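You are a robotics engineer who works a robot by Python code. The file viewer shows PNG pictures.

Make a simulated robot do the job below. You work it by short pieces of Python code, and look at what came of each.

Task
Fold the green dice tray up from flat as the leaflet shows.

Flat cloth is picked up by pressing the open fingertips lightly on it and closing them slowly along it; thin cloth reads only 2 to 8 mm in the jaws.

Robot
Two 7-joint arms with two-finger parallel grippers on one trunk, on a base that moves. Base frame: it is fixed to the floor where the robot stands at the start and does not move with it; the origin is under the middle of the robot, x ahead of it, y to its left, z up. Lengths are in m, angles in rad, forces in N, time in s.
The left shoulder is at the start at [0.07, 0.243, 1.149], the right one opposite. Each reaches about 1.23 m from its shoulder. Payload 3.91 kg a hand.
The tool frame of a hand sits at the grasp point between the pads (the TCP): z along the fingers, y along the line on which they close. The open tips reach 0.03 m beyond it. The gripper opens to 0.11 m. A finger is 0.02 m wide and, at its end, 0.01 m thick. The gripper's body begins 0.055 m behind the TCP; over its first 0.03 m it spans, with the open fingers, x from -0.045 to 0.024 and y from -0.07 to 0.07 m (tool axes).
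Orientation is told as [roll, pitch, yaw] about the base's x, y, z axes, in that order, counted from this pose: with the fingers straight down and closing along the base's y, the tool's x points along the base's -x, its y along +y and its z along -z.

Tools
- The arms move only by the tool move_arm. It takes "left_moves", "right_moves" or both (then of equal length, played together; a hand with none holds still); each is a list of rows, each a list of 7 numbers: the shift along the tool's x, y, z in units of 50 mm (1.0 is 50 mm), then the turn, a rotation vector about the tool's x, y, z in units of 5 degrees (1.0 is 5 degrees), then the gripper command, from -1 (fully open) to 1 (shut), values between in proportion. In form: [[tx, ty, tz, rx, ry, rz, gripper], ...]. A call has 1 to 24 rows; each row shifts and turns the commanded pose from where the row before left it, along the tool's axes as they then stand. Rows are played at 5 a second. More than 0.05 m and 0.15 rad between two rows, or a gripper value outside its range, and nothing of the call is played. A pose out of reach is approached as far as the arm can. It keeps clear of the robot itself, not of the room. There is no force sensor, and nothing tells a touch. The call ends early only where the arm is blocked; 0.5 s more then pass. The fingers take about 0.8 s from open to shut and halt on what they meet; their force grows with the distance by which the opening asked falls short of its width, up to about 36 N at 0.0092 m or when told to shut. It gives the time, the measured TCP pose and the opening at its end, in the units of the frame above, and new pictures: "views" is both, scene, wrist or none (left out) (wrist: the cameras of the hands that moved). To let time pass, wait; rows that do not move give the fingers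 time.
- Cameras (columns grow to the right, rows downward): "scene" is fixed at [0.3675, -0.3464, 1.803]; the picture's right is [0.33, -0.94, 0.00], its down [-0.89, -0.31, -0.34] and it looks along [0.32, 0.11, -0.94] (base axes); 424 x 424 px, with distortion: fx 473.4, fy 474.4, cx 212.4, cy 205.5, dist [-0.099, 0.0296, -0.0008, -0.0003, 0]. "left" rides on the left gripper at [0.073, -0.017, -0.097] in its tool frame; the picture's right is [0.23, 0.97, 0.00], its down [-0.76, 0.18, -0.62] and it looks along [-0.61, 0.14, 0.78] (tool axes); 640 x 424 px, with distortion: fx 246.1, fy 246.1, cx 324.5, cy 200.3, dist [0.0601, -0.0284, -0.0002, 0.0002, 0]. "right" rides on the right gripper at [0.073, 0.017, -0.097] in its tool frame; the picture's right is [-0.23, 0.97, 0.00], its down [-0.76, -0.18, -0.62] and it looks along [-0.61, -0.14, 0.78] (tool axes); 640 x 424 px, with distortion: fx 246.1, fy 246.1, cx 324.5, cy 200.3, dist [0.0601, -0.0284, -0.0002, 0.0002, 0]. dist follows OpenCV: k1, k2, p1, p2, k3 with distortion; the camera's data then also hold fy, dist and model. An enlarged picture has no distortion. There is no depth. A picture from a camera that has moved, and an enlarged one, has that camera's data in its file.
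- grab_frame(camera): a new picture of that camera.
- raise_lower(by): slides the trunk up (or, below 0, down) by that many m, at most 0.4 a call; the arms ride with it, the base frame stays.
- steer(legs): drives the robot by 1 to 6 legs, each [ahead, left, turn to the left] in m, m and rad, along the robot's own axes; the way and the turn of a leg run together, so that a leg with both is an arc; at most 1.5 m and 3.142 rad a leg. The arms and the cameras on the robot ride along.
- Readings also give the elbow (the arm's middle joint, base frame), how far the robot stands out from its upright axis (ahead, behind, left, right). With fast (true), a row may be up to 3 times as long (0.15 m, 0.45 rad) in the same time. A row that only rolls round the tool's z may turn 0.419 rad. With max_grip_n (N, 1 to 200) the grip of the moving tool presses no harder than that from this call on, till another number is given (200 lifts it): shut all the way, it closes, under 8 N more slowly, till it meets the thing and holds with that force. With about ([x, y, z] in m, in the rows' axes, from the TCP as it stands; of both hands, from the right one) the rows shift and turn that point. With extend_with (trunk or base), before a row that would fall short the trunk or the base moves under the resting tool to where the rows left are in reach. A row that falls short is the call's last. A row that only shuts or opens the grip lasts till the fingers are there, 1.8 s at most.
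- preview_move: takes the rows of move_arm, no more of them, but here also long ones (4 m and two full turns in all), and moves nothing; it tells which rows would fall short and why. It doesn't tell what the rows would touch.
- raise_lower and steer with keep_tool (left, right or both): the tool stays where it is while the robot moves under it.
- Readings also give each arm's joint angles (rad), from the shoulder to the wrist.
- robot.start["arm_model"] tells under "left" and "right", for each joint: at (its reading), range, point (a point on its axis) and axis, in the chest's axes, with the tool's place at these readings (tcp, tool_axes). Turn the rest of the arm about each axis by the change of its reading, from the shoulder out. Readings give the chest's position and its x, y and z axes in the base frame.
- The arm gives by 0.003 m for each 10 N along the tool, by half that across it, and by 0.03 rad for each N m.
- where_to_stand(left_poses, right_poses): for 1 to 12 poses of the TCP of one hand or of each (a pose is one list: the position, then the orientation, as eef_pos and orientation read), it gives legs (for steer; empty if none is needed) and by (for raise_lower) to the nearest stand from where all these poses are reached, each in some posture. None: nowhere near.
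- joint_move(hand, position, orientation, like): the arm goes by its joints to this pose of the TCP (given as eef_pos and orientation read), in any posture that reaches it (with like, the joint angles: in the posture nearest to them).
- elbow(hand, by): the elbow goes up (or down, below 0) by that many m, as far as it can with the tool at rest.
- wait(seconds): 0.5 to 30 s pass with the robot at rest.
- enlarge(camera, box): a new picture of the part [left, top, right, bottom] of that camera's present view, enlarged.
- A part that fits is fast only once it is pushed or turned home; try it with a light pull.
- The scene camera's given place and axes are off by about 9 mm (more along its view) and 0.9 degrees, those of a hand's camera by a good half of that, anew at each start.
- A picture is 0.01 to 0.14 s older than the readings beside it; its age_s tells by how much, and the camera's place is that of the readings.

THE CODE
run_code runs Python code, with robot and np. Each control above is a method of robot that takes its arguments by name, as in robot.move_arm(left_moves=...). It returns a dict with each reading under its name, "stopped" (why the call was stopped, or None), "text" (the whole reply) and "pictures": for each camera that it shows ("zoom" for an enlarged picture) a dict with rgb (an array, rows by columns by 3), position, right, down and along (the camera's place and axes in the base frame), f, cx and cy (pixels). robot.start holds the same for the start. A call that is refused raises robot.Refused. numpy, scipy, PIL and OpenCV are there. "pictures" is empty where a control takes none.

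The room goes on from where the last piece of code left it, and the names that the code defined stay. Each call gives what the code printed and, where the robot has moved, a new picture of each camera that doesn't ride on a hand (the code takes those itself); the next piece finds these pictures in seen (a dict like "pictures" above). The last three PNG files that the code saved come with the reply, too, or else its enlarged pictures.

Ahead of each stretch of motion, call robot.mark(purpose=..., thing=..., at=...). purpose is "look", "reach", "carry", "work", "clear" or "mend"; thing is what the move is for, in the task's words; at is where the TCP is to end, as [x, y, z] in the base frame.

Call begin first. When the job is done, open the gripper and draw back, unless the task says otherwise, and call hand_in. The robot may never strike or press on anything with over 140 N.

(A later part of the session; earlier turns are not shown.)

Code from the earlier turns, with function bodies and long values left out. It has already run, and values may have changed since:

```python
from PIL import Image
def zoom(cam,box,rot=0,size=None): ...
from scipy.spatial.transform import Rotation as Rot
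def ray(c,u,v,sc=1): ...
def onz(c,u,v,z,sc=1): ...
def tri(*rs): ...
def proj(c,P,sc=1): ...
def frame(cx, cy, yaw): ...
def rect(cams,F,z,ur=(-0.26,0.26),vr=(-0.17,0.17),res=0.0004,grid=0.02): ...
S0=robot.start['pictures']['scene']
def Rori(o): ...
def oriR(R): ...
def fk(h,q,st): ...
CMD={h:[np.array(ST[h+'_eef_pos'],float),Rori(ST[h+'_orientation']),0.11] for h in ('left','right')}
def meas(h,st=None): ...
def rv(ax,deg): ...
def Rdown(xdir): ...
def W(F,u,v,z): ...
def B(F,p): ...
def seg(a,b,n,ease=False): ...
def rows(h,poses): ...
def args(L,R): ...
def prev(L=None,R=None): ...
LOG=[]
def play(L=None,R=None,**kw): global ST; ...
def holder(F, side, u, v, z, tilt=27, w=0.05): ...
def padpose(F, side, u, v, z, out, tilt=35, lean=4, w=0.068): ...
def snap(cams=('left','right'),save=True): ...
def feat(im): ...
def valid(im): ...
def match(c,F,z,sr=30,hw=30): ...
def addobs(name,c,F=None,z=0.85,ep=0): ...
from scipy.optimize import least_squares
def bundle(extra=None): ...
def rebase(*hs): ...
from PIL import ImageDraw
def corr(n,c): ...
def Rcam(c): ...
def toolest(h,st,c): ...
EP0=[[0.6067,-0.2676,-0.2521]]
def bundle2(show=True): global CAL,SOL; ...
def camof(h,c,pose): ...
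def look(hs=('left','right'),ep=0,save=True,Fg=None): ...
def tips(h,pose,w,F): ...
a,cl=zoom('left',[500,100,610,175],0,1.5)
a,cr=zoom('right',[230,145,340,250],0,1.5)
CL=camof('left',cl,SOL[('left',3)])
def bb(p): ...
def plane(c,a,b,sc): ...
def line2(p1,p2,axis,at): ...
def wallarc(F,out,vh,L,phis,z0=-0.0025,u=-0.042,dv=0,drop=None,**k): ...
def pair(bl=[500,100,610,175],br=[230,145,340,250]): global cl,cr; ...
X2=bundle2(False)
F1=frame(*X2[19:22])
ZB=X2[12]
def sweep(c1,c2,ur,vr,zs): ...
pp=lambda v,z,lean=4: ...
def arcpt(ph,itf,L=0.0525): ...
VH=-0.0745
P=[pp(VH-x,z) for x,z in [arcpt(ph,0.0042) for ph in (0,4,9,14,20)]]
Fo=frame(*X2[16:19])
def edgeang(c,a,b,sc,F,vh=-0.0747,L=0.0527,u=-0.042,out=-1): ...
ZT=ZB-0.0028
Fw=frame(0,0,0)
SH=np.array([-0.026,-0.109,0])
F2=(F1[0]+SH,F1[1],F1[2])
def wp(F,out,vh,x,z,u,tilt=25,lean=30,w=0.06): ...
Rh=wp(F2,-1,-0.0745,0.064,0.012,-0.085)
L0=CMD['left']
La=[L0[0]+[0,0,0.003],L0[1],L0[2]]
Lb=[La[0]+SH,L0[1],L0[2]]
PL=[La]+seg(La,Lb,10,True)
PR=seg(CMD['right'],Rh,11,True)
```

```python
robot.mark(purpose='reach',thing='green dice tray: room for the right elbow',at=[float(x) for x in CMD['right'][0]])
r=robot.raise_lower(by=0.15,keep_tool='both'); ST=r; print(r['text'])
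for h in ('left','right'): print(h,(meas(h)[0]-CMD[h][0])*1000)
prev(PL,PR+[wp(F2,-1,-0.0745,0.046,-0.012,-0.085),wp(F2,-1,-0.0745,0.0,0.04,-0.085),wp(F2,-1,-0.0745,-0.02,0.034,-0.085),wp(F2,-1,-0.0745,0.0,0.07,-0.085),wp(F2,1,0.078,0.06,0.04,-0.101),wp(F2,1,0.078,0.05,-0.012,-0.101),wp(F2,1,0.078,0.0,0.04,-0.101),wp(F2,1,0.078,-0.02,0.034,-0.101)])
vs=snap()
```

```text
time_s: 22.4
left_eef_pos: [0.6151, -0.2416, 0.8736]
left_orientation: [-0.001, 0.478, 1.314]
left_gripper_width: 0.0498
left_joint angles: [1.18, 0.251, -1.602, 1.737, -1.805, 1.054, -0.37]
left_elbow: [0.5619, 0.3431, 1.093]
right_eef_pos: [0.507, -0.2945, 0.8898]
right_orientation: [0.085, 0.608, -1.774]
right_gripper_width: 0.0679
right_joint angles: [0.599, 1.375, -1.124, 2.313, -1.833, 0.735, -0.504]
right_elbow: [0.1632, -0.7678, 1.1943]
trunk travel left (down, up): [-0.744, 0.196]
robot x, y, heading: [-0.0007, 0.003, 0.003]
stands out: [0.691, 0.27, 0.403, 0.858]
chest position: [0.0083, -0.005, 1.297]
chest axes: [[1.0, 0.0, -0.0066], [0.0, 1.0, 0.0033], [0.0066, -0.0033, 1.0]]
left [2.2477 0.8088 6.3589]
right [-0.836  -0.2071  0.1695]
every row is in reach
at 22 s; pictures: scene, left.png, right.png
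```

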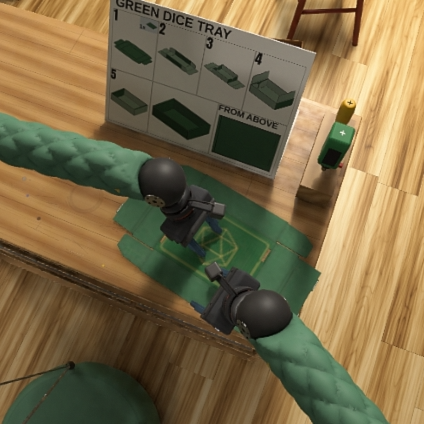

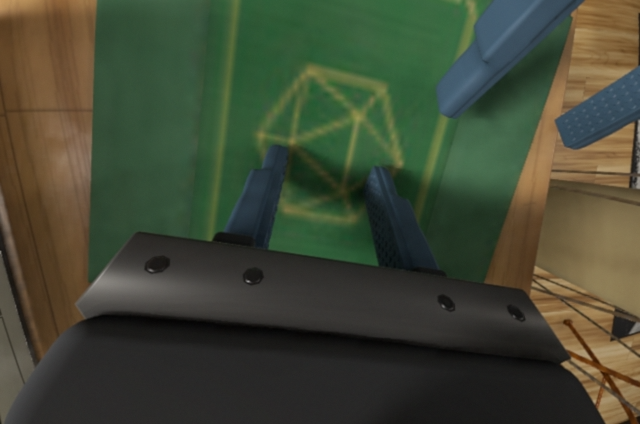

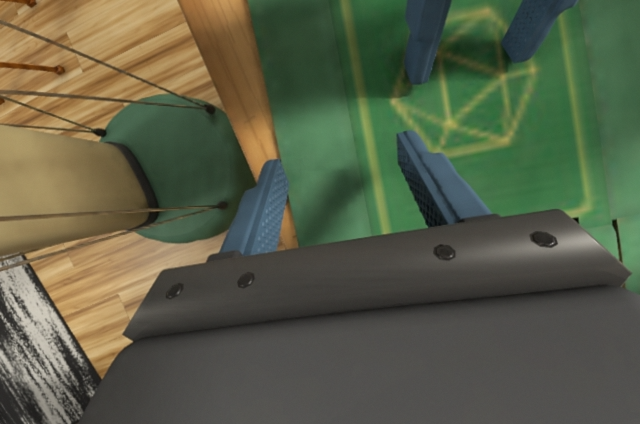

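```python
La=[L0[0]+[0,0,0.0025],L0[1],L0[2]]; Lb=[La[0]+SH,L0[1],L0[2]]
PL=[La]+seg(La,Lb,11,True)+[[Lb[0]-[0,0,0.0025],L0[1],L0[2]]]; PR=seg(CMD['right'],Rh,12,True)
robot.mark(purpose='carry',thing='green dice tray: slide the long walls over the table edges',at=[float(x) for x in Lb[0]])
play(PL,PR)
F=F2; EP0.append([F2[0][0],F2[0][1],X2[21]])
i=look(ep=2); X2=bundle2(False); print(X2[12:25])
```

```text
t 25.9 stopped None
left meas [ 0.589  -0.3499  0.873 ] err mm [2.1477 1.5088 5.7589] rot deg [-0.2214  0.0048 -0.1525] w 0.0498 q [1.171, 0.058, -1.611, 1.609, -1.847, 1.065, -0.297]
right meas [ 0.4334 -0.4315  0.8976] err mm [-0.9955 -1.2514  0.978 ] rot deg [ 0.0226  0.3306 -0.1983] w 0.0602 q [0.504, 1.733, -1.297, 2.442, -2.772, 0.428, -0.024]
left 9 2
right 9 0
[ 0.8424  1.0184  0.0098  0.0006  0.6049 -0.2661 -0.253   0.6062 -0.2662 -0.2435  0.5852 -0.3641 -0.2384]
at 26 s; pictures: scene, left.png, right.png
```

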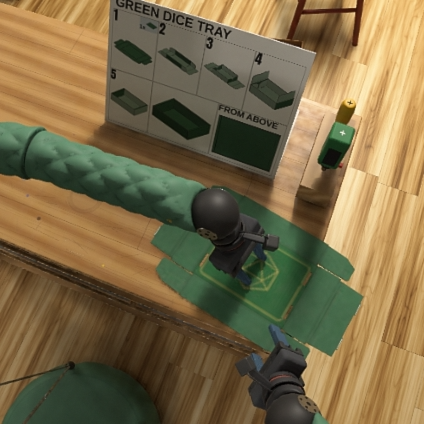

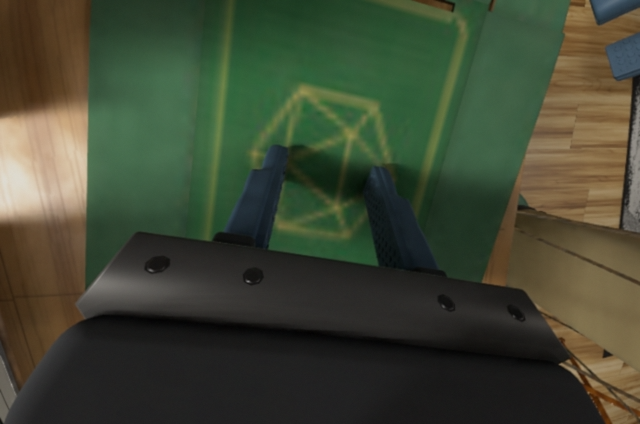

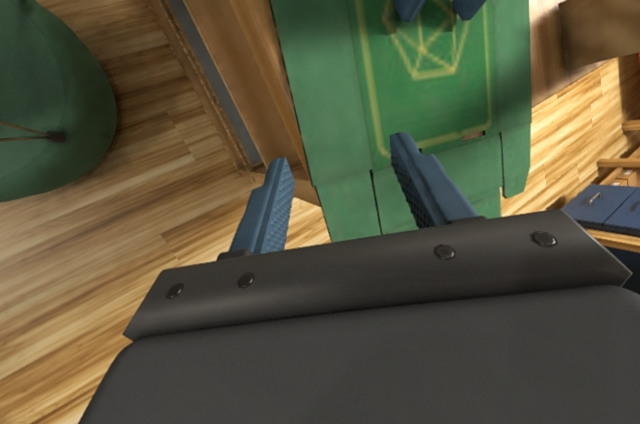

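```python
SC=X2[13]
def scam(box): return camof('scene',zoom('scene',box)[1],SOL[('scene',0)])
def hcam(h,box):
    c=zoom(h,box)[1]; return camof(h,c,toolest(h,ST,c))
def fitF(cams,Fg,sr=30):
    A=[];Bq=[]
    for c in cams:
        m=match(c,(Fg[0],Fg[1]*SC,Fg[2]*SC),ZB,sr=sr)
        for uv,P,s in m: A.append([uv[1]*SC,uv[0]*SC]);Bq.append(P[:2])
    A=np.array(A);Bq=np.array(Bq); y0=np.arctan2(Fg[2][1],Fg[2][0])
    f=lambda x:(A@np.array([[np.cos(x[2]),np.sin(x[2])],[-np.sin(x[2]),np.cos(x[2])]])+x[:2]-Bq).ravel()
    s=least_squares(f,[Fg[0][0],Fg[0][1],y0],loss='soft_l1',f_scale=0.0005)
    print('n',len(A),'fit',s.x,np.degrees(s.x[2]),'rms mm',1000*np.sqrt(np.mean(s.fun**2)))
    return frame(*s.x)
Fg=frame(*X2[22:25])
cs=scam([195,215,320,335]); Fa=fitF([cs],Fg); Fb=fitF([hcam('right',[340,0,520,170])],Fg); Fc=fitF([hcam('left',[200,0,490,250])],Fg)
F=Fa
rect([scam([140,170,380,410]),cs,scam([250,200,370,320]),scam([190,280,310,400])],F,ZB,(-0.24,0.12),(-0.18,0.2),0.0004,0.02).save('a.png')
```

```text
n 8 fit [ 0.586  -0.3628 -0.2379] -13.630528790441405 rms mm 0.07105527288881638
n 4 fit [ 0.5858 -0.3633 -0.2388] -13.682141774103902 rms mm 0.38159578014432277
n 5 fit [ 0.5853 -0.3639 -0.2372] -13.587737317951916 rms mm 0.1401971358276333
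at 26 s; pictures: a.png
```

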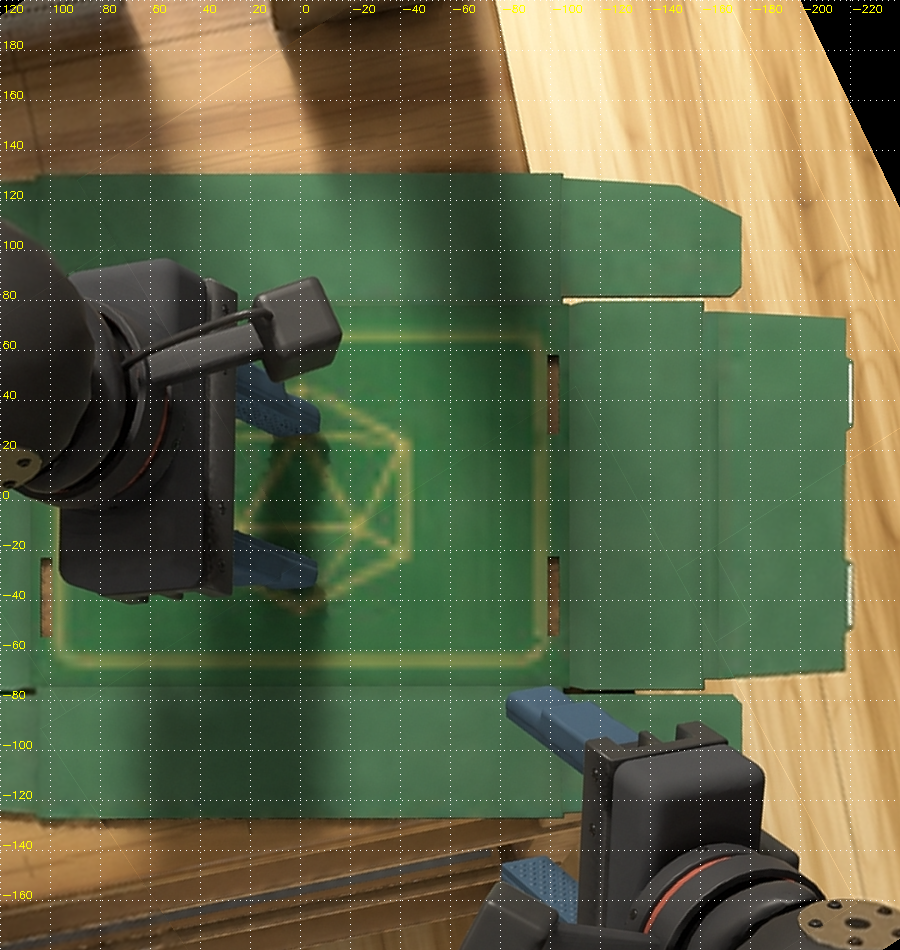

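```python
F=frame(0.5856,-0.3634,-0.2379)
NW=lambda x,z,u=-0.088,**k: wp(F,-1,-0.0745,x,z,u,**k)
P=[NW(0.064,0.0,-0.093),NW(0.058,-0.011,-0.09),NW(0.051,-0.013),NW(0.0455,-0.013),NW(0.0452,-0.005),NW(0.0435,0.005),NW(0.0375,0.017),NW(0.028,0.027)]
robot.mark(purpose='work',thing='green dice tray: fold up the near long wall',at=[float(x) for x in P[-1][0]])
prev(None,P)
play(None,P)
vs=snap()
```

```text
every row is in reach
t 28.0 stopped None
left meas [ 0.5891 -0.3503  0.873 ] err mm [2.2477 1.1088 5.7589] rot deg [-0.1916 -0.1083 -0.1004] w 0.0498 q [1.171, 0.059, -1.609, 1.607, -1.847, 1.065, -0.295]
right meas [ 0.4719 -0.4307  0.9121] err mm [-2.4803  0.0007  0.478 ] rot deg [-0.2088  0.3865  0.1295] w 0.0612 q [0.504, 1.696, -1.196, 2.409, -2.555, 0.463, -0.199]
at 28 s; pictures: scene, left.png, right.png
```

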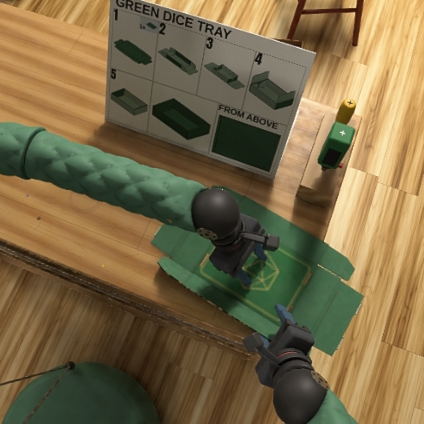

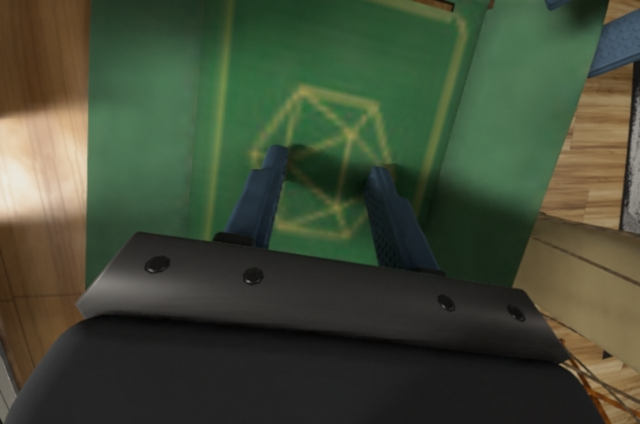

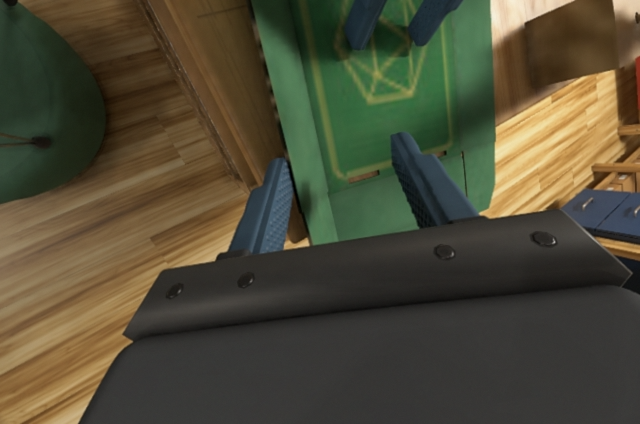

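```python
P=[NW(0.020,0.033,-0.080),NW(0.011,0.038,-0.071),NW(0.001,0.041,-0.062),NW(-0.009,0.0405,-0.055),NW(-0.017,0.0385,-0.05),NW(-0.021,0.037,-0.05)]
robot.mark(purpose='work',thing='green dice tray: fold up the near long wall',at=[float(x) for x in P[-1][0]])
play(None,P)
vs=snap(save=False); Image.fromarray(np.vstack([vs['left']['rgb'],vs['right']['rgb']])).save('a.png')
def overlay(c,F,ang,sc=1.5):
    im=Image.fromarray(c['rgb']); im=im.resize((int(im.width*sc),int(im.height*sc)),Image.LANCZOS); d=ImageDraw.Draw(im)
    for out,vh,phs in ang:
        for ph in phs:
            a=np.radians(ph); q=proj(c,[W(F,u,vh+out*0.0525*np.cos(a),ZB+0.0525*np.sin(a)) for u in np.linspace(-0.105,0.105,22)],sc)
            for x,y in q: d.ellipse([x-1,y-1,x+1,y+1],fill='red')
            for j in (4,16): d.text(tuple(q[j]),str(ph),fill='yellow')
    return im
cs=scam([150,215,320,385]); F=fitF([scam([195,215,320,335])],F)
overlay(cs,F,[(-1,-0.0745,(90,105,120))],2).save('b.png')
```

```text
t 29.6 stopped None
left meas [ 0.5891 -0.3503  0.873 ] err mm [2.2477 1.1088 5.7589] rot deg [-0.3707 -0.1145 -0.0167] w 0.0498 q [1.169, 0.058, -1.609, 1.609, -1.848, 1.063, -0.295]
right meas [ 0.5289 -0.4039  0.922 ] err mm [-2.0554  1.4184  0.378 ] rot deg [ 0.1348  0.2759 -0.2552] w 0.0607 q [0.538, 1.576, -1.1, 2.358, -2.393, 0.585, -0.311]
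n 4 fit [ 0.5863 -0.3634 -0.2299] -13.170031226787192 rms mm 0.4752653283725388
at 30 s; pictures: scene, a.png, b.png
```

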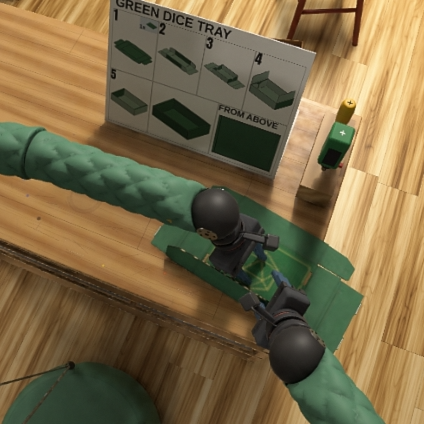

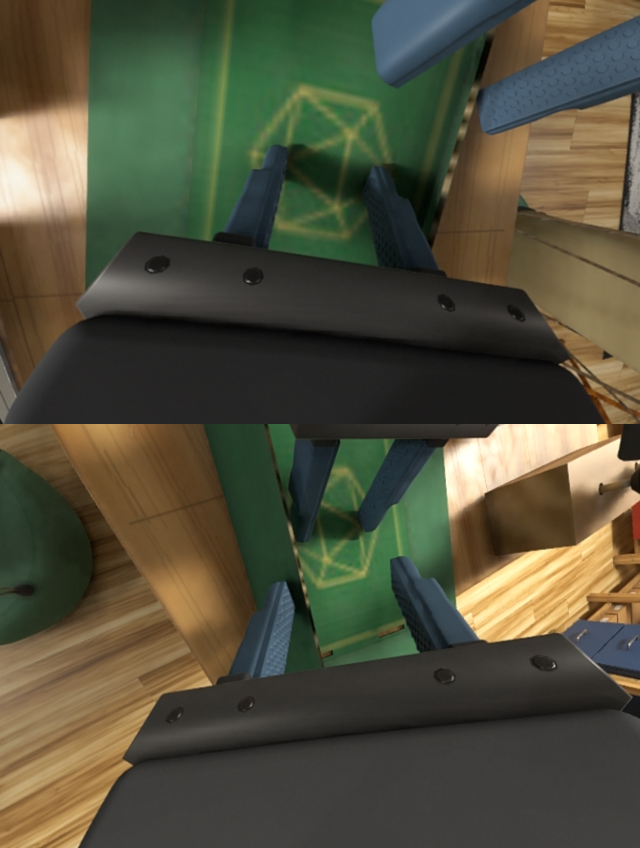

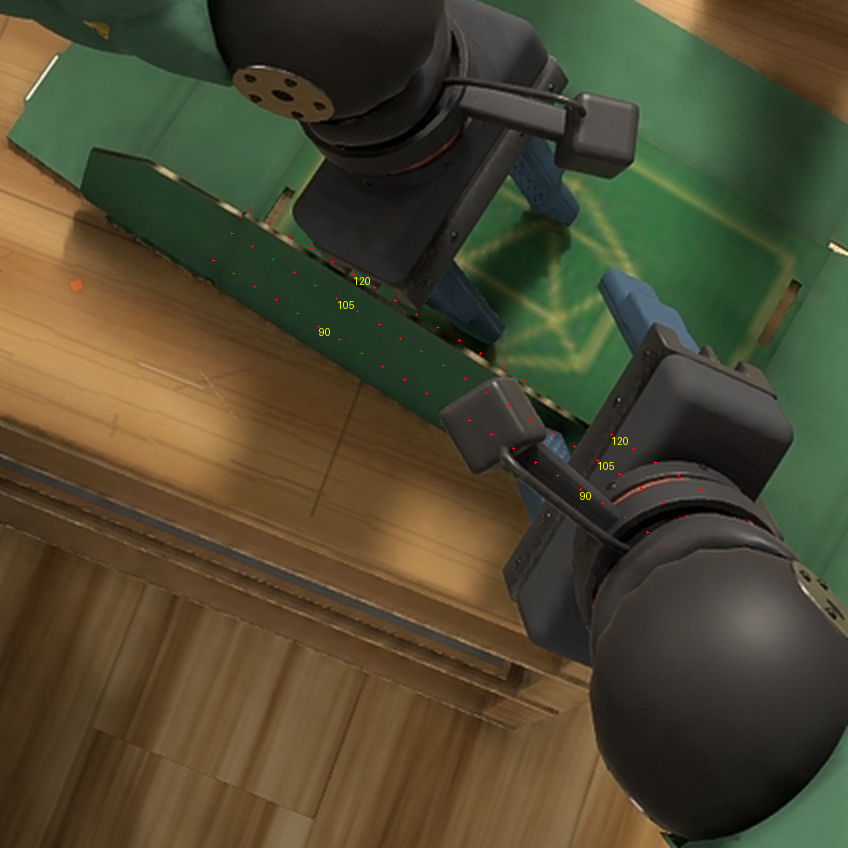

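```python
F=frame(0.5856,-0.3634,-0.2379)
P=[NW(-0.013,0.040,-0.05),NW(-0.002,0.044,-0.05),NW(0.008,0.046,-0.05)]
robot.mark(purpose='clear',thing='green dice tray: near long wall',at=[float(x) for x in P[-1][0]])
play(None,P)
vs=snap(save=False); Image.fromarray(np.vstack([vs['left']['rgb'],vs['right']['rgb']])).save('a.png')
cs=scam([150,215,320,385]); F=fitF([scam([195,215,320,335]),hcam('left',[200,0,490,250])],F)
overlay(cs,F,[(-1,-0.0745,(70,80,90,100))],2).save('b.png')
```

```text
t 30.6 stopped None
left meas [ 0.5891 -0.3503  0.873 ] err mm [2.2477 1.1088 5.7589] rot deg [-0.3707 -0.1145 -0.0167] w 0.0498 q [1.171, 0.058, -1.609, 1.609, -1.848, 1.063, -0.293]
right meas [ 0.5015 -0.3982  0.9317] err mm [-1.2722  0.2842  1.078 ] rot deg [-0.1549  0.0128 -0.2458] w 0.0601 q [0.522, 1.623, -1.115, 2.421, -2.475, 0.578, -0.229]
n 10 fit [ 0.5863 -0.3638 -0.2327] -13.333840483001273 rms mm 0.3829368257119577
at 31 s; pictures: scene, a.png, b.png
```

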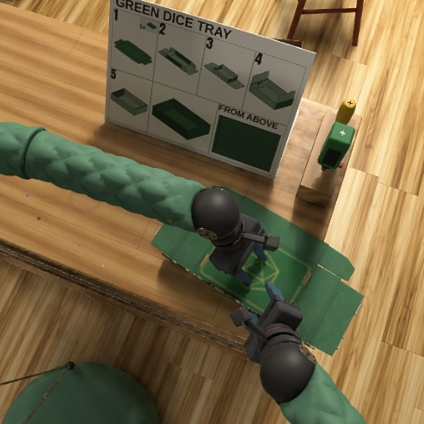

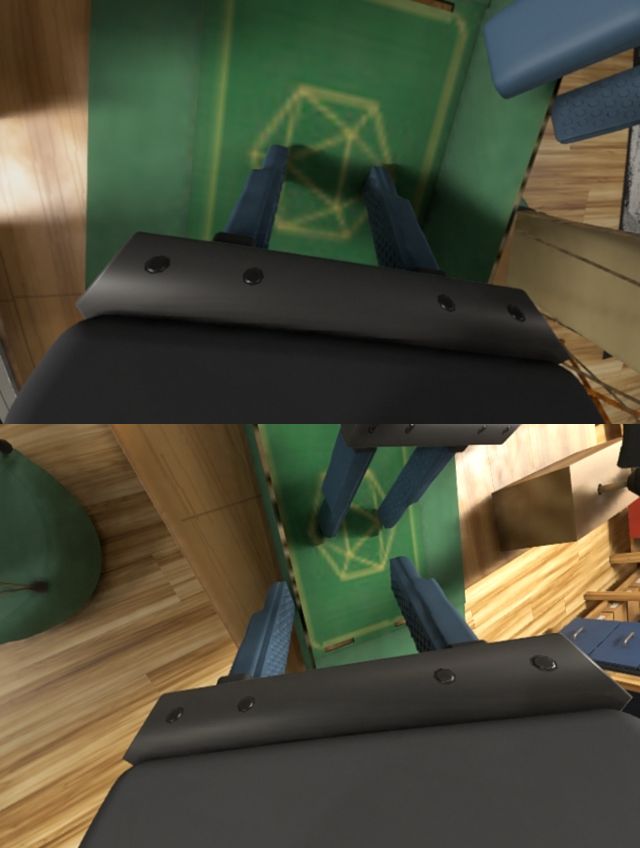

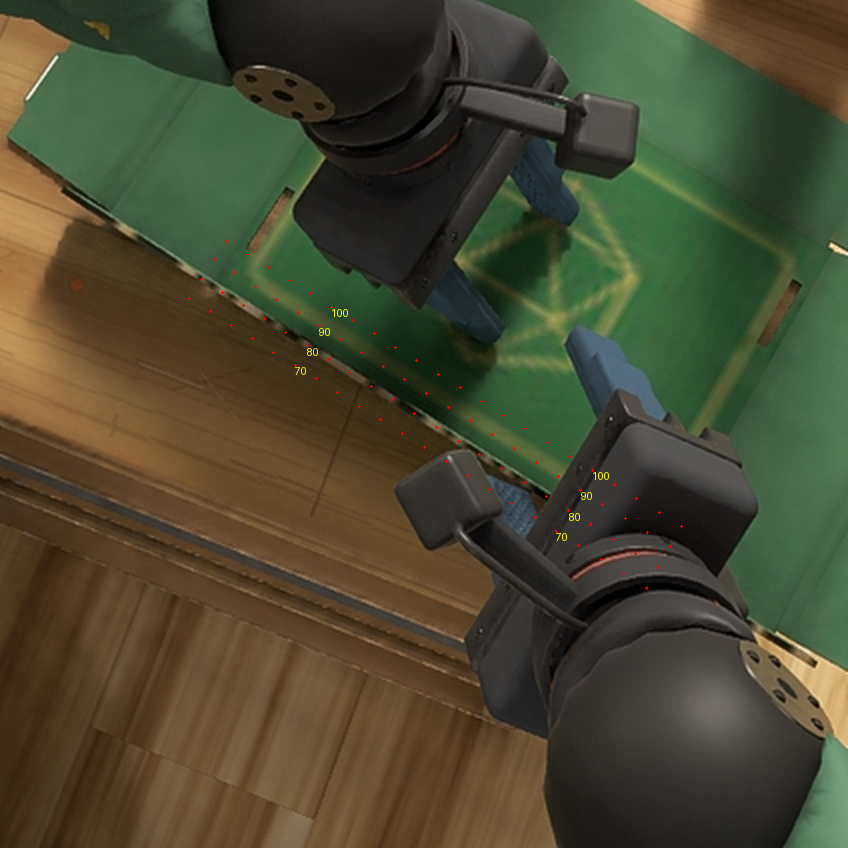

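```python
pair([520,60,630,160],[245,130,335,230])
```

```text
at 31 s; pictures: a.png, b.png
```

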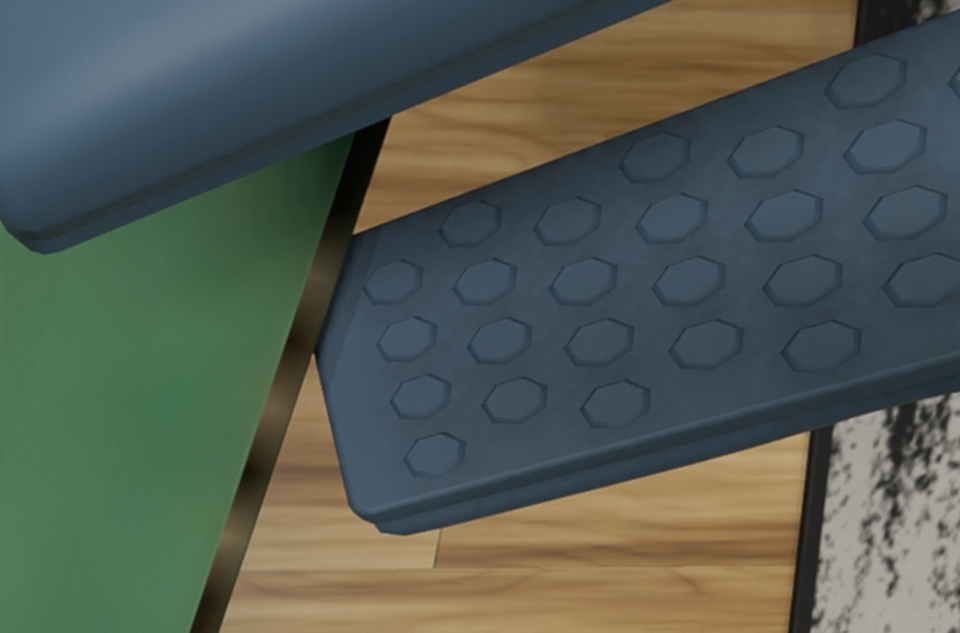

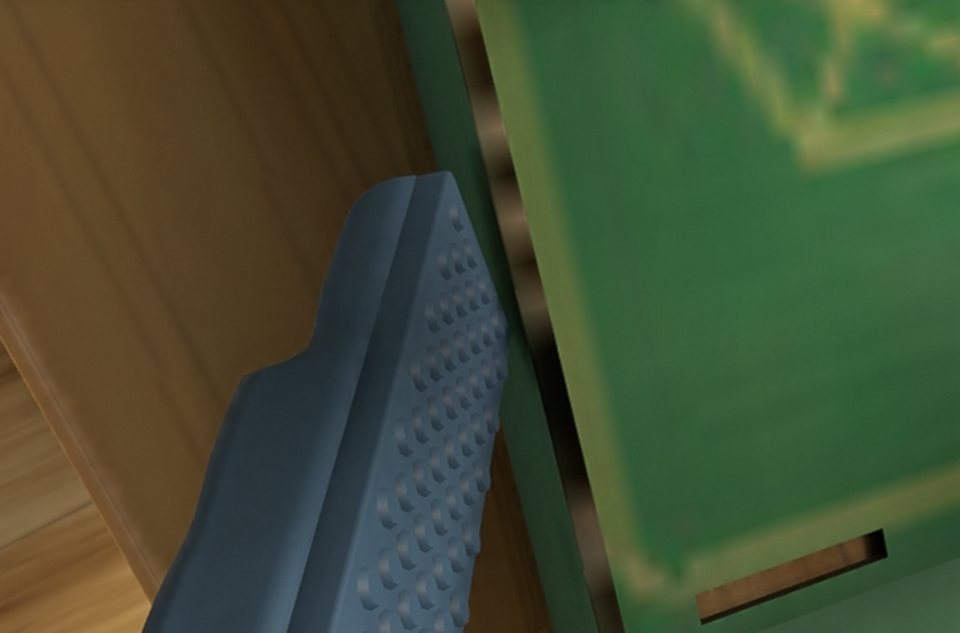

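```python
def pnp(h,box,F):
    # tool pose from the print seen by that hand's camera, with the reading as prior
    c=zoom(h,box)[1]; p,R=toolest(h,ST,c); cz=camof(h,c,(p,R)); m=match(cz,(F[0],F[1]*SC,F[2]*SC),ZB); obs=[]
    for uv,P,s in m:
        d=Rcam(cz).T@(P-cz['position']); obs.append((d[:2]/d[2],W(F,uv[0]*SC,uv[1]*SC,ZB)))
    def res(y):
        p2,R2=p+y[:3],Rot.from_rotvec(y[3:]).as_matrix()@R; cp,cR=p2+R2@CAL[h][0],R2@CAL[h][1]; r=list(y[:3]/0.0009)+list(y[3:]/0.002)
        for d,P in obs: Xc=cR.T@(P-cp); r+=list((Xc[:2]-d*Xc[2])/0.0003)
        return r
    y=least_squares(res,np.zeros(6),x_scale=0.001,loss='soft_l1').x; print(h,len(obs),y*1000)
    return p+y[:3],Rot.from_rotvec(y[3:]).as_matrix()@R
TL=pnp('left',[200,0,490,250],F); TR=pnp('right',[290,0,440,240],F)
CL=camof('left',cl,TL); CR=camof('right',cr,TR)
for nm,a,b in (('outer',((391,120),(221,632)),((445,0),(596,632))),('inner',((355,135),(192,632)),((473,0),(623,632)))):
    q=bb(line2(plane(CL,*a,1.5),plane(CR,*b,1.5),F[1],-0.05)); print(nm,q,np.degrees(np.arctan2(q[2],-74.5-q[1])))
print(tips('right',TR,0.06,F))
```

```text
left 5 [-0.0349  0.5238  0.2364 -0.0245  0.1727 -0.0676]
right 5 [ 0.5552 -0.679  -0.1229 -0.6323  0.2976  0.265 ]
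outer [-50.     -84.2962  50.9698] 79.12060890608504
inner [-50.     -81.6412  51.376 ] 82.08668330597611
[[-49.5467 -83.8886  47.0912]
 [-49.9912 -31.9659  77.155 ]
 [-31.907  -87.821   54.1436]
 [-32.3514 -35.8983  84.2074]]
at 31 s; pictures: 151_zoom.png, 152_zoom.png
```

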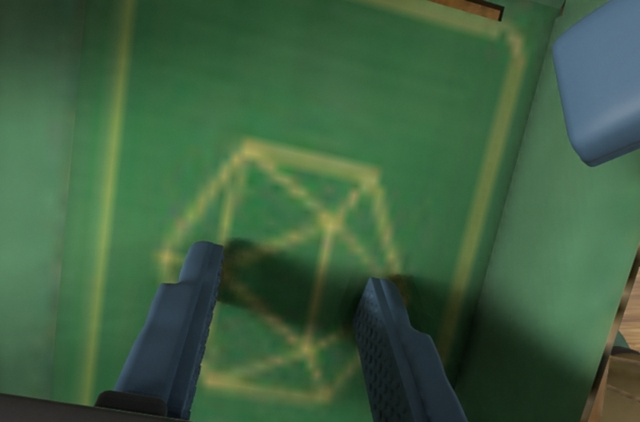

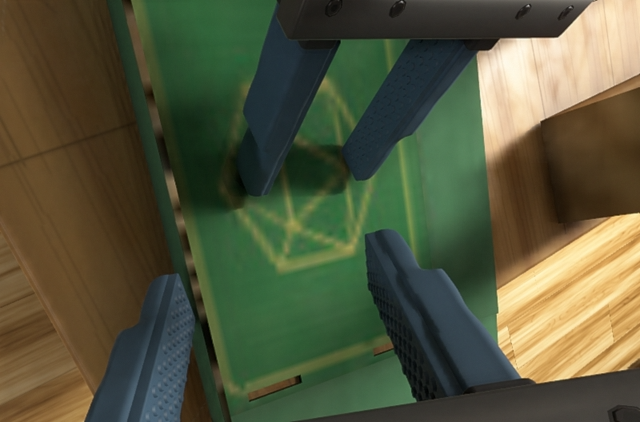

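```python
L0=list(CMD['left']); Ln=[L0[0],L0[1],0.034]
P=[NW(-0.003,0.043,-0.05),NW(-0.013,0.040,-0.05),NW(-0.021,0.0365,-0.05),NW(-0.026,0.0335,-0.05),NW(-0.0282,0.032,-0.05),NW(-0.0282,0.032,-0.05)]
robot.mark(purpose='work',thing='green dice tray: over-bend the near long wall',at=[float(x) for x in P[-1][0]])
play([Ln],P)
cs=scam([150,215,320,385]); overlay(cs,F,[(-1,-0.0745,(110,120,130,140))],2).save('a.png')
P=[NW(-0.021,0.040,-0.052),NW(-0.010,0.049,-0.056),NW(-0.002,0.058,-0.062),NW(-0.002,0.068,-0.07)]
robot.mark(purpose='clear',thing='green dice tray: near long wall',at=[float(x) for x in P[-1][0]])
play(None,P)
cs=scam([150,215,320,385]); F=fitF([scam([195,215,320,335]),hcam('left',[200,0,490,250])],F)
overlay(cs,F,[(-1,-0.0745,(70,80,90,100))],2).save('b.png')
vs=snap(save=False); Image.fromarray(np.vstack([vs['left']['rgb'],vs['right']['rgb']])).save('c.png')
```

```text
t 32.0 stopped None
left meas [ 0.5875 -0.3508  0.8738] err mm [0.6477 0.6088 6.5589] rot deg [-0.1233 -0.0735 -0.0119] w 0.0348 q [1.169, 0.058, -1.611, 1.607, -1.847, 1.065, -0.295]
right meas [ 0.5363 -0.408   0.9184] err mm [-2.5656 -0.3504  1.778 ] rot deg [-0.0387  0.4911  0.2189] w 0.0604 q [0.531, 1.564, -1.086, 2.337, -2.36, 0.583, -0.353]
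t 33.2 stopped None
left meas [ 0.5875 -0.3509  0.8738] err mm [0.6477 0.5088 6.5589] rot deg [-0.2896 -0.0304 -0.0118] w 0.0347 q [1.169, 0.058, -1.609, 1.607, -1.847, 1.065, -0.293]
right meas [ 0.5087 -0.4225  0.9547] err mm [-0.0594 -1.4319  2.078 ] rot deg [0.0169 0.011  0.0304] w 0.0603 q [0.529, 1.679, -1.08, 2.403, -2.334, 0.531, -0.342]
n 11 fit [ 0.5888 -0.3649 -0.2314] -13.2603865364698 rms mm 0.4133257347821108
at 33 s; pictures: scene, a.png, b.png, c.png
```

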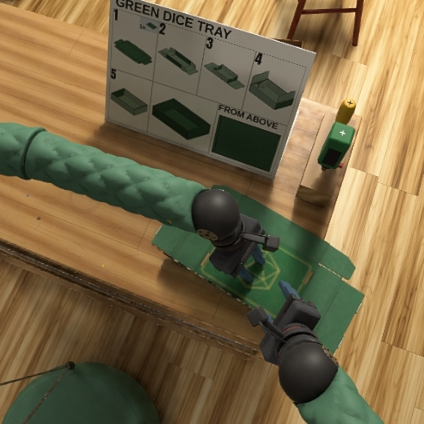

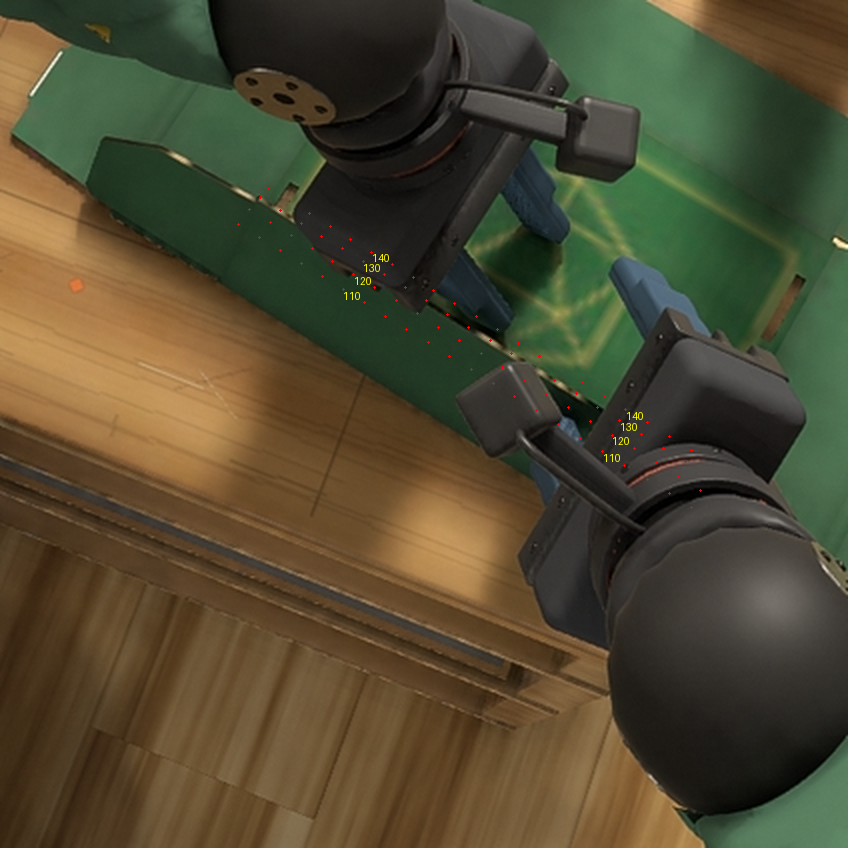

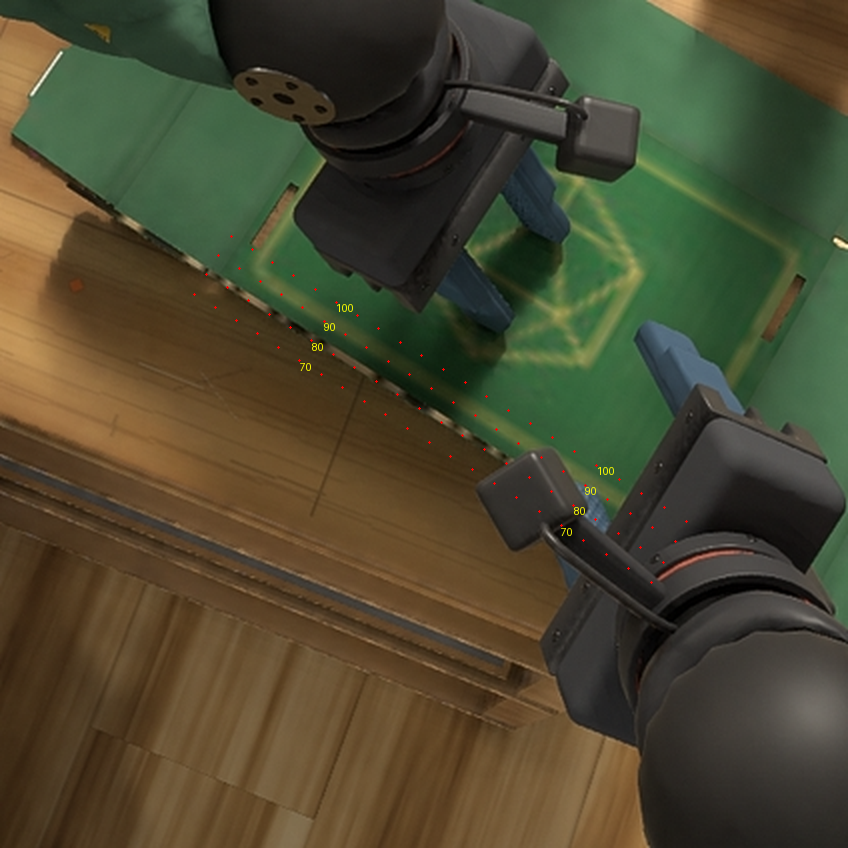

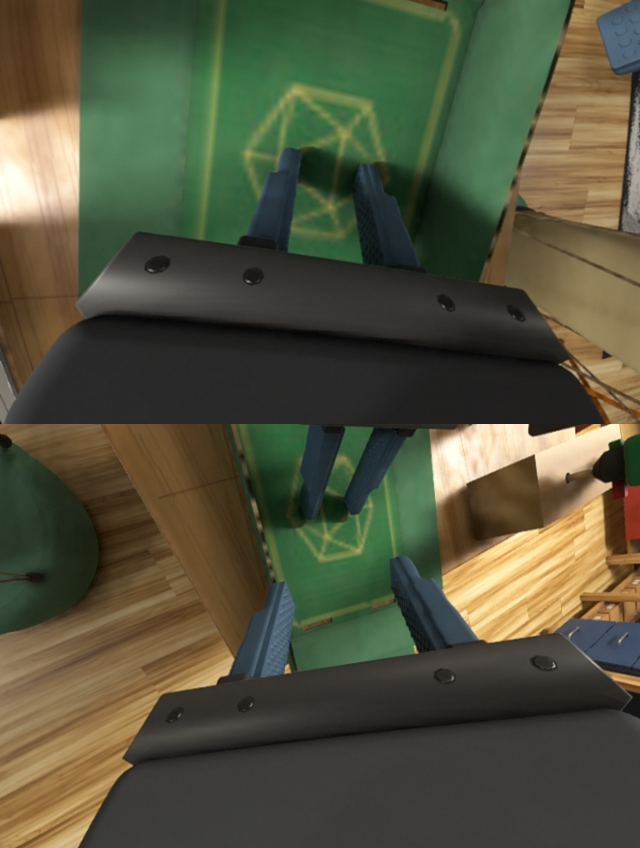

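```python
P=[NW(0.003,0.056,-0.062),NW(0.005,0.046,-0.052),NW(-0.008,0.042,-0.046),NW(-0.019,0.037,-0.045),NW(-0.026,0.033,-0.045),NW(-0.0288,0.031,-0.045),NW(-0.0288,0.031,-0.045)]
robot.mark(purpose='mend',thing='green dice tray: over-bend the near long wall further',at=[float(x) for x in P[-1][0]])
play(None,P)
cs=scam([150,215,320,385]); F=fitF([scam([195,215,320,335]),hcam('left',[200,0,490,250])],F); overlay(cs,F,[(-1,-0.0745,(120,130,140))],2).save('a.png')
FW=lambda x,z,u=-0.111,tilt=20,**k: wp(F,1,0.0782,x,z,u,tilt=tilt,**k)
P=[NW(-0.021,0.040,-0.05),NW(-0.012,0.052,-0.058),NW(-0.010,0.066,-0.07)]
Rf=FW(0.066,0.022)
mid=padpose(F,-1,-0.105,0.045,ZB+0.07,1,tilt=22,lean=0,w=0.06)
P2=P+seg(P[-1],mid,6)+seg(mid,Rf,7)
prev(None,P2+[FW(0.058,-0.012),FW(0.046,-0.013),FW(0.03,0.027),FW(0,0.04,-0.07),FW(-0.03,0.03,-0.05,25)])
for q in P2: print(tips('right',q[:2],q[2],F)[:2].round(0).tolist())
```

```text
t 34.7 stopped None
left meas [ 0.5874 -0.3509  0.8738] err mm [0.5477 0.5088 6.5589] rot deg [-0.3451 -0.0153 -0.2409] w 0.0342 q [1.169, 0.058, -1.609, 1.607, -1.845, 1.063, -0.297]
right meas [ 0.5412 -0.4035  0.9173] err mm [-1.959   0.5925  1.678 ] rot deg [-0.1531  0.4918  0.0304] w 0.0604 q [0.527, 1.55, -1.075, 2.332, -2.358, 0.595, -0.356]
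n 6 fit [ 0.589  -0.3652 -0.2295] -13.147006277387389 rms mm 2.0466114940087516
every row is in reach
[[-50.0, -54.0, 40.0], [-50.0, -2.0, 70.0]]
[[-58.0, -63.0, 52.0], [-58.0, -11.0, 82.0]]
[[-70.0, -65.0, 66.0], [-70.0, -13.0, 96.0]]
[[-76.0, -57.0, 66.0], [-75.0, -2.0, 91.0]]
[[-81.0, -49.0, 66.0], [-81.0, 8.0, 87.0]]
[[-87.0, -40.0, 67.0], [-87.0, 17.0, 82.0]]
[[-93.0, -32.0, 68.0], [-93.0, 27.0, 78.0]]
[[-99.0, -24.0, 69.0], [-99.0, 36.0, 74.0]]
[[-105.0, -15.0, 70.0], [-105.0, 45.0, 70.0]]
[[-106.0, -0.0, 67.0], [-106.0, 60.0, 63.0]]
[[-106.0, 15.0, 64.0], [-106.0, 74.0, 55.0]]
[[-107.0, 30.0, 62.0], [-107.0, 88.0, 48.0]]
[[-108.0, 45.0, 59.0], [-108.0, 102.0, 41.0]]
[[-109.0, 61.0, 57.0], [-109.0, 116.0, 35.0]]
[[-110.0, 76.0, 54.0], [-110.0, 130.0, 28.0]]
[[-111.0, 92.0, 52.0], [-111.0, 144.0, 22.0]]
at 35 s; pictures: scene, a.png
```

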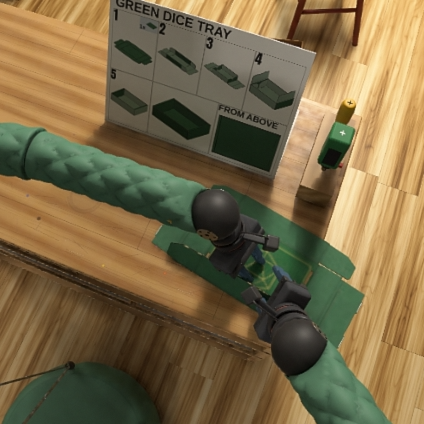

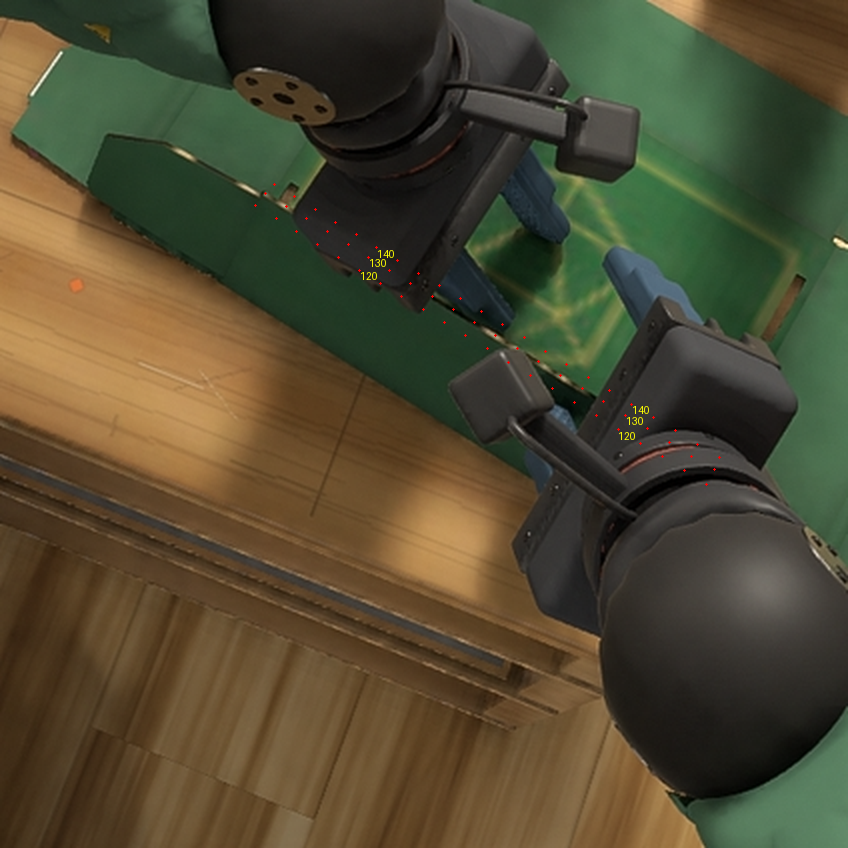

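```python
cb=scam([285,90,375,210]); Image.fromarray(cb['rgb']).resize((848,848)).save('a.png')
cb2=hcam('right',[450,0,640,140]); Image.fromarray(cb2['rgb']).resize((1280,844)).save('b.png')
```

```text
at 35 s; pictures: a.png, b.png
```

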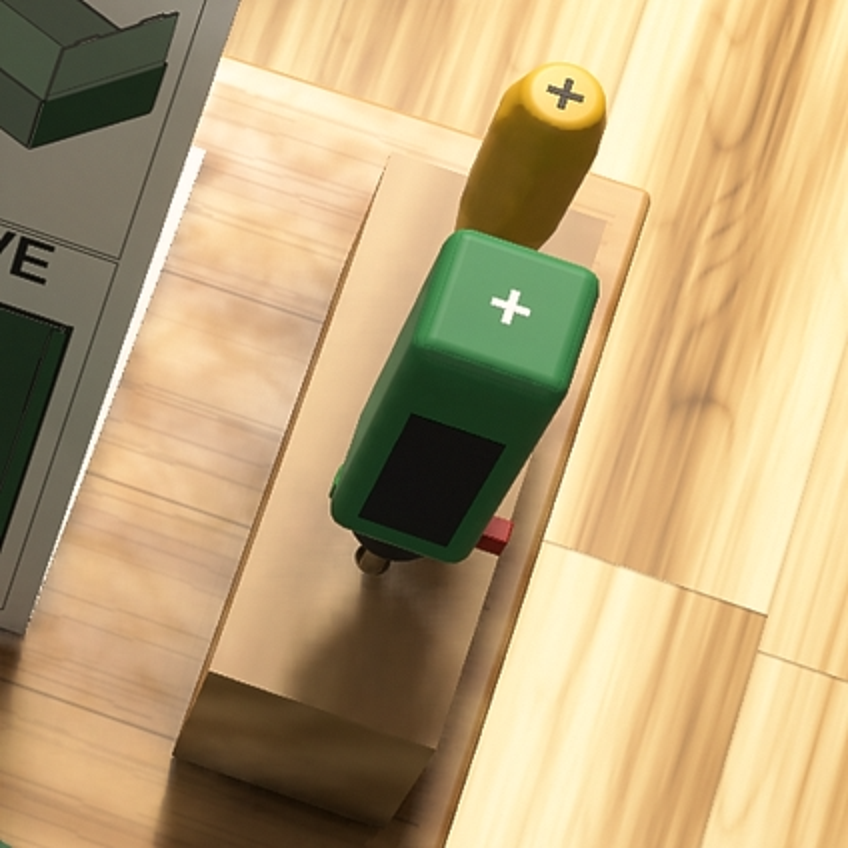

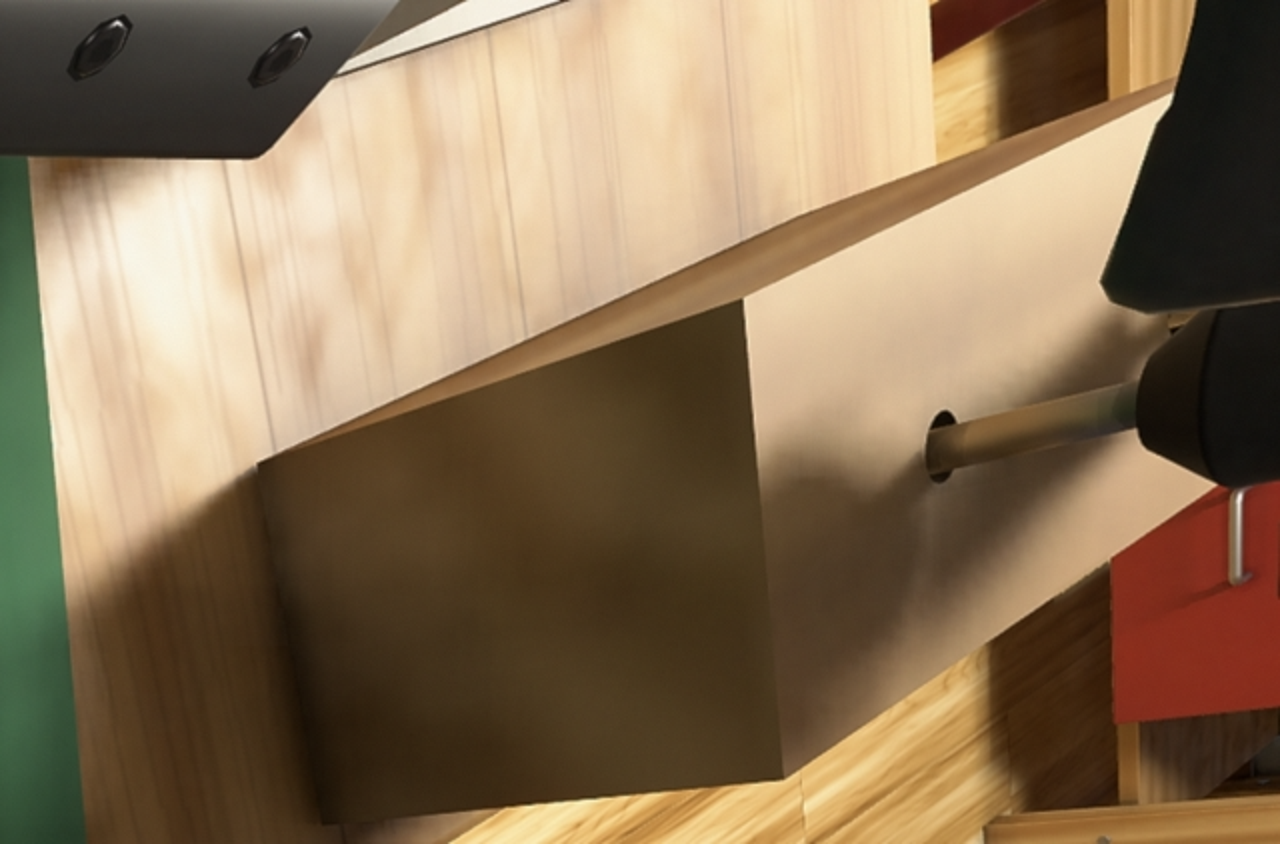

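```python
print('hole',tri(ray(cb,372,560,2),ray(cb2,941,447,2)))
print('blk',tri(ray(cb,209,673,2),ray(cb2,744,299,2)),tri(ray(cb,435,748,2),ray(cb2,783,779,2)))
for z in (0.96,0.98,1.0,1.05,1.1): print(z,onz(cb,345,525,z,2),onz(cb,465,560,z,2),onz(cb,513,540,z,2),onz(cb,560,388,z,2))
import itertools
def boxpts(x,y,z,n=4): return np.array(list(itertools.product(np.linspace(*x,n),np.linspace(*y,n),np.linspace(*z,n))))
def handpts(h,w):
    d={}
    d['fing']=np.vstack([np.vstack([boxpts((-0.01,0.01),(s*w/2,s*(w/2+0.0105)),(0.005,0.03),3),boxpts((-0.011,0.011),(s*w/2,s*(w/2+0.019)),(-0.055,0.005),4)]) for s in (-1,1)])
    yy=max(0.056,w/2+0.016)
    d['body']=np.vstack([boxpts((-0.045,0.024),(-0.056,0.056),(-0.115,-0.055),6),boxpts((-0.03,0.015),(-yy,yy),(-0.08,-0.055),3)])
    a=np.linspace(0,2*np.pi,16,endpoint=False)
    d['wrist']=np.array([[r*np.cos(t),r*np.sin(t),z] for t in a for r,z in ((0.043,-0.12),(0.043,-0.15),(0.052,-0.19),(0.04,-0.225),(0.01,-0.242))])
    cp,cR=CAL[h]; d['cam']=np.vstack([cp+boxpts((-0.019,0.019),(-0.019,0.019),(-0.03,0.002),3)@cR.T,np.linspace([0.04,0,-0.125],cp-0.02*cR[:,2],4)])
    return d
def wpts(h,pose): return {k:pose[0]+v@pose[1].T for k,v in handpts(h,pose[2]).items()}
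def dbox(P,lo,hi): return np.min(np.linalg.norm(np.maximum(0,np.maximum(np.array(lo)-P,P-np.array(hi))),axis=1))
def clear_tool(h,pose):
    d=wpts(h,pose); return {k:round(1000*min(dbox(v,(0.787,-0.472,0.94),(0.86,-0.405,1.12)),dbox(v,(0.771,-0.463,0.8),(0.96,-0.397,0.915)))) for k,v in d.items()}
from scipy.spatial.distance import cdist
def clear_hands(L,R):
    a=wpts('left',L);b=wpts('right',R); m=min(((cdist(a[i],b[j]).min(),i,j) for i in a for j in b)); return round(m[0]*1000),m[1],m[2]
F=frame(0.5889,-0.3650,-0.2312)
for tilt,lean in ((20,30),(20,20),(30,22),(35,25),(35,20),(40,25)):
    for x,z in ((0.06,0.01),(0.056,-0.014)):
        q=wp(F,1,0.0782,x,z,-0.111,tilt=tilt,lean=lean); print(tilt,lean,clear_tool('right',q),clear_hands(CMD['left'],q))
```

```text
hole (array([ 0.8218, -0.4337,  0.9095]), [np.float64(0.00023530569257304145), np.float64(0.00023530569257296718)])
blk (array([ 0.7704, -0.3972,  0.91  ]), [np.float64(0.00025572331419527333), np.float64(0.00025572331419529854)]) (array([ 0.7693, -0.4663,  0.9094]), [np.float64(0.00014661943523567477), np.float64(0.00014661943523591967)])
0.96 [ 0.8041 -0.4191  0.96  ] [ 0.8046 -0.4539  0.96  ] [ 0.815  -0.4653  0.96  ] [ 0.8663 -0.4667  0.96  ]
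0.98 [ 0.7938 -0.4174  0.98  ] [ 0.7942 -0.4514  0.98  ] [ 0.8044 -0.4625  0.98  ] [ 0.8545 -0.4639  0.98  ]
1.0 [ 0.7834 -0.4157  1.    ] [ 0.7839 -0.4489  1.    ] [ 0.7938 -0.4597  1.    ] [ 0.8427 -0.4611  1.    ]
1.05 [ 0.7575 -0.4115  1.05  ] [ 0.758  -0.4426  1.05  ] [ 0.7673 -0.4528  1.05  ] [ 0.8131 -0.4541  1.05  ]
1.1 [ 0.7317 -0.4073  1.1   ] [ 0.7321 -0.4364  1.1   ] [ 0.7408 -0.4459  1.1   ] [ 0.7836 -0.4471  1.1   ]
20 30 {'fing': 55, 'body': 55, 'wrist': 58, 'cam': 0} (108, 'fing', 'fing')
20 30 {'fing': 57, 'body': 55, 'wrist': 59, 'cam': 0} (101, 'fing', 'fing')
20 20 {'fing': 57, 'body': 56, 'wrist': 68, 'cam': 14} (99, 'cam', 'body')
20 20 {'fing': 59, 'body': 55, 'wrist': 71, 'cam': 18} (96, 'fing', 'fing')
30 22 {'fing': 61, 'body': 70, 'wrist': 91, 'cam': 27} (106, 'fing', 'fing')
30 22 {'fing': 63, 'body': 71, 'wrist': 92, 'cam': 28} (99, 'fing', 'fing')
35 25 {'fing': 62, 'body': 77, 'wrist': 101, 'cam': 40} (109, 'fing', 'fing')
35 25 {'fing': 65, 'body': 78, 'wrist': 102, 'cam': 41} (102, 'fing', 'fing')
35 20 {'fing': 63, 'body': 78, 'wrist': 105, 'cam': 43} (107, 'fing', 'fing')
35 20 {'fing': 66, 'body': 79, 'wrist': 107, 'cam': 45} (100, 'fing', 'fing')
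40 25 {'fing': 63, 'body': 85, 'wrist': 114, 'cam': 56} (111, 'fing', 'fing')
40 25 {'fing': 66, 'body': 86, 'wrist': 115, 'cam': 57} (104, 'fing', 'fing')
at 35 s; pictures: none, as the robot has not moved
```

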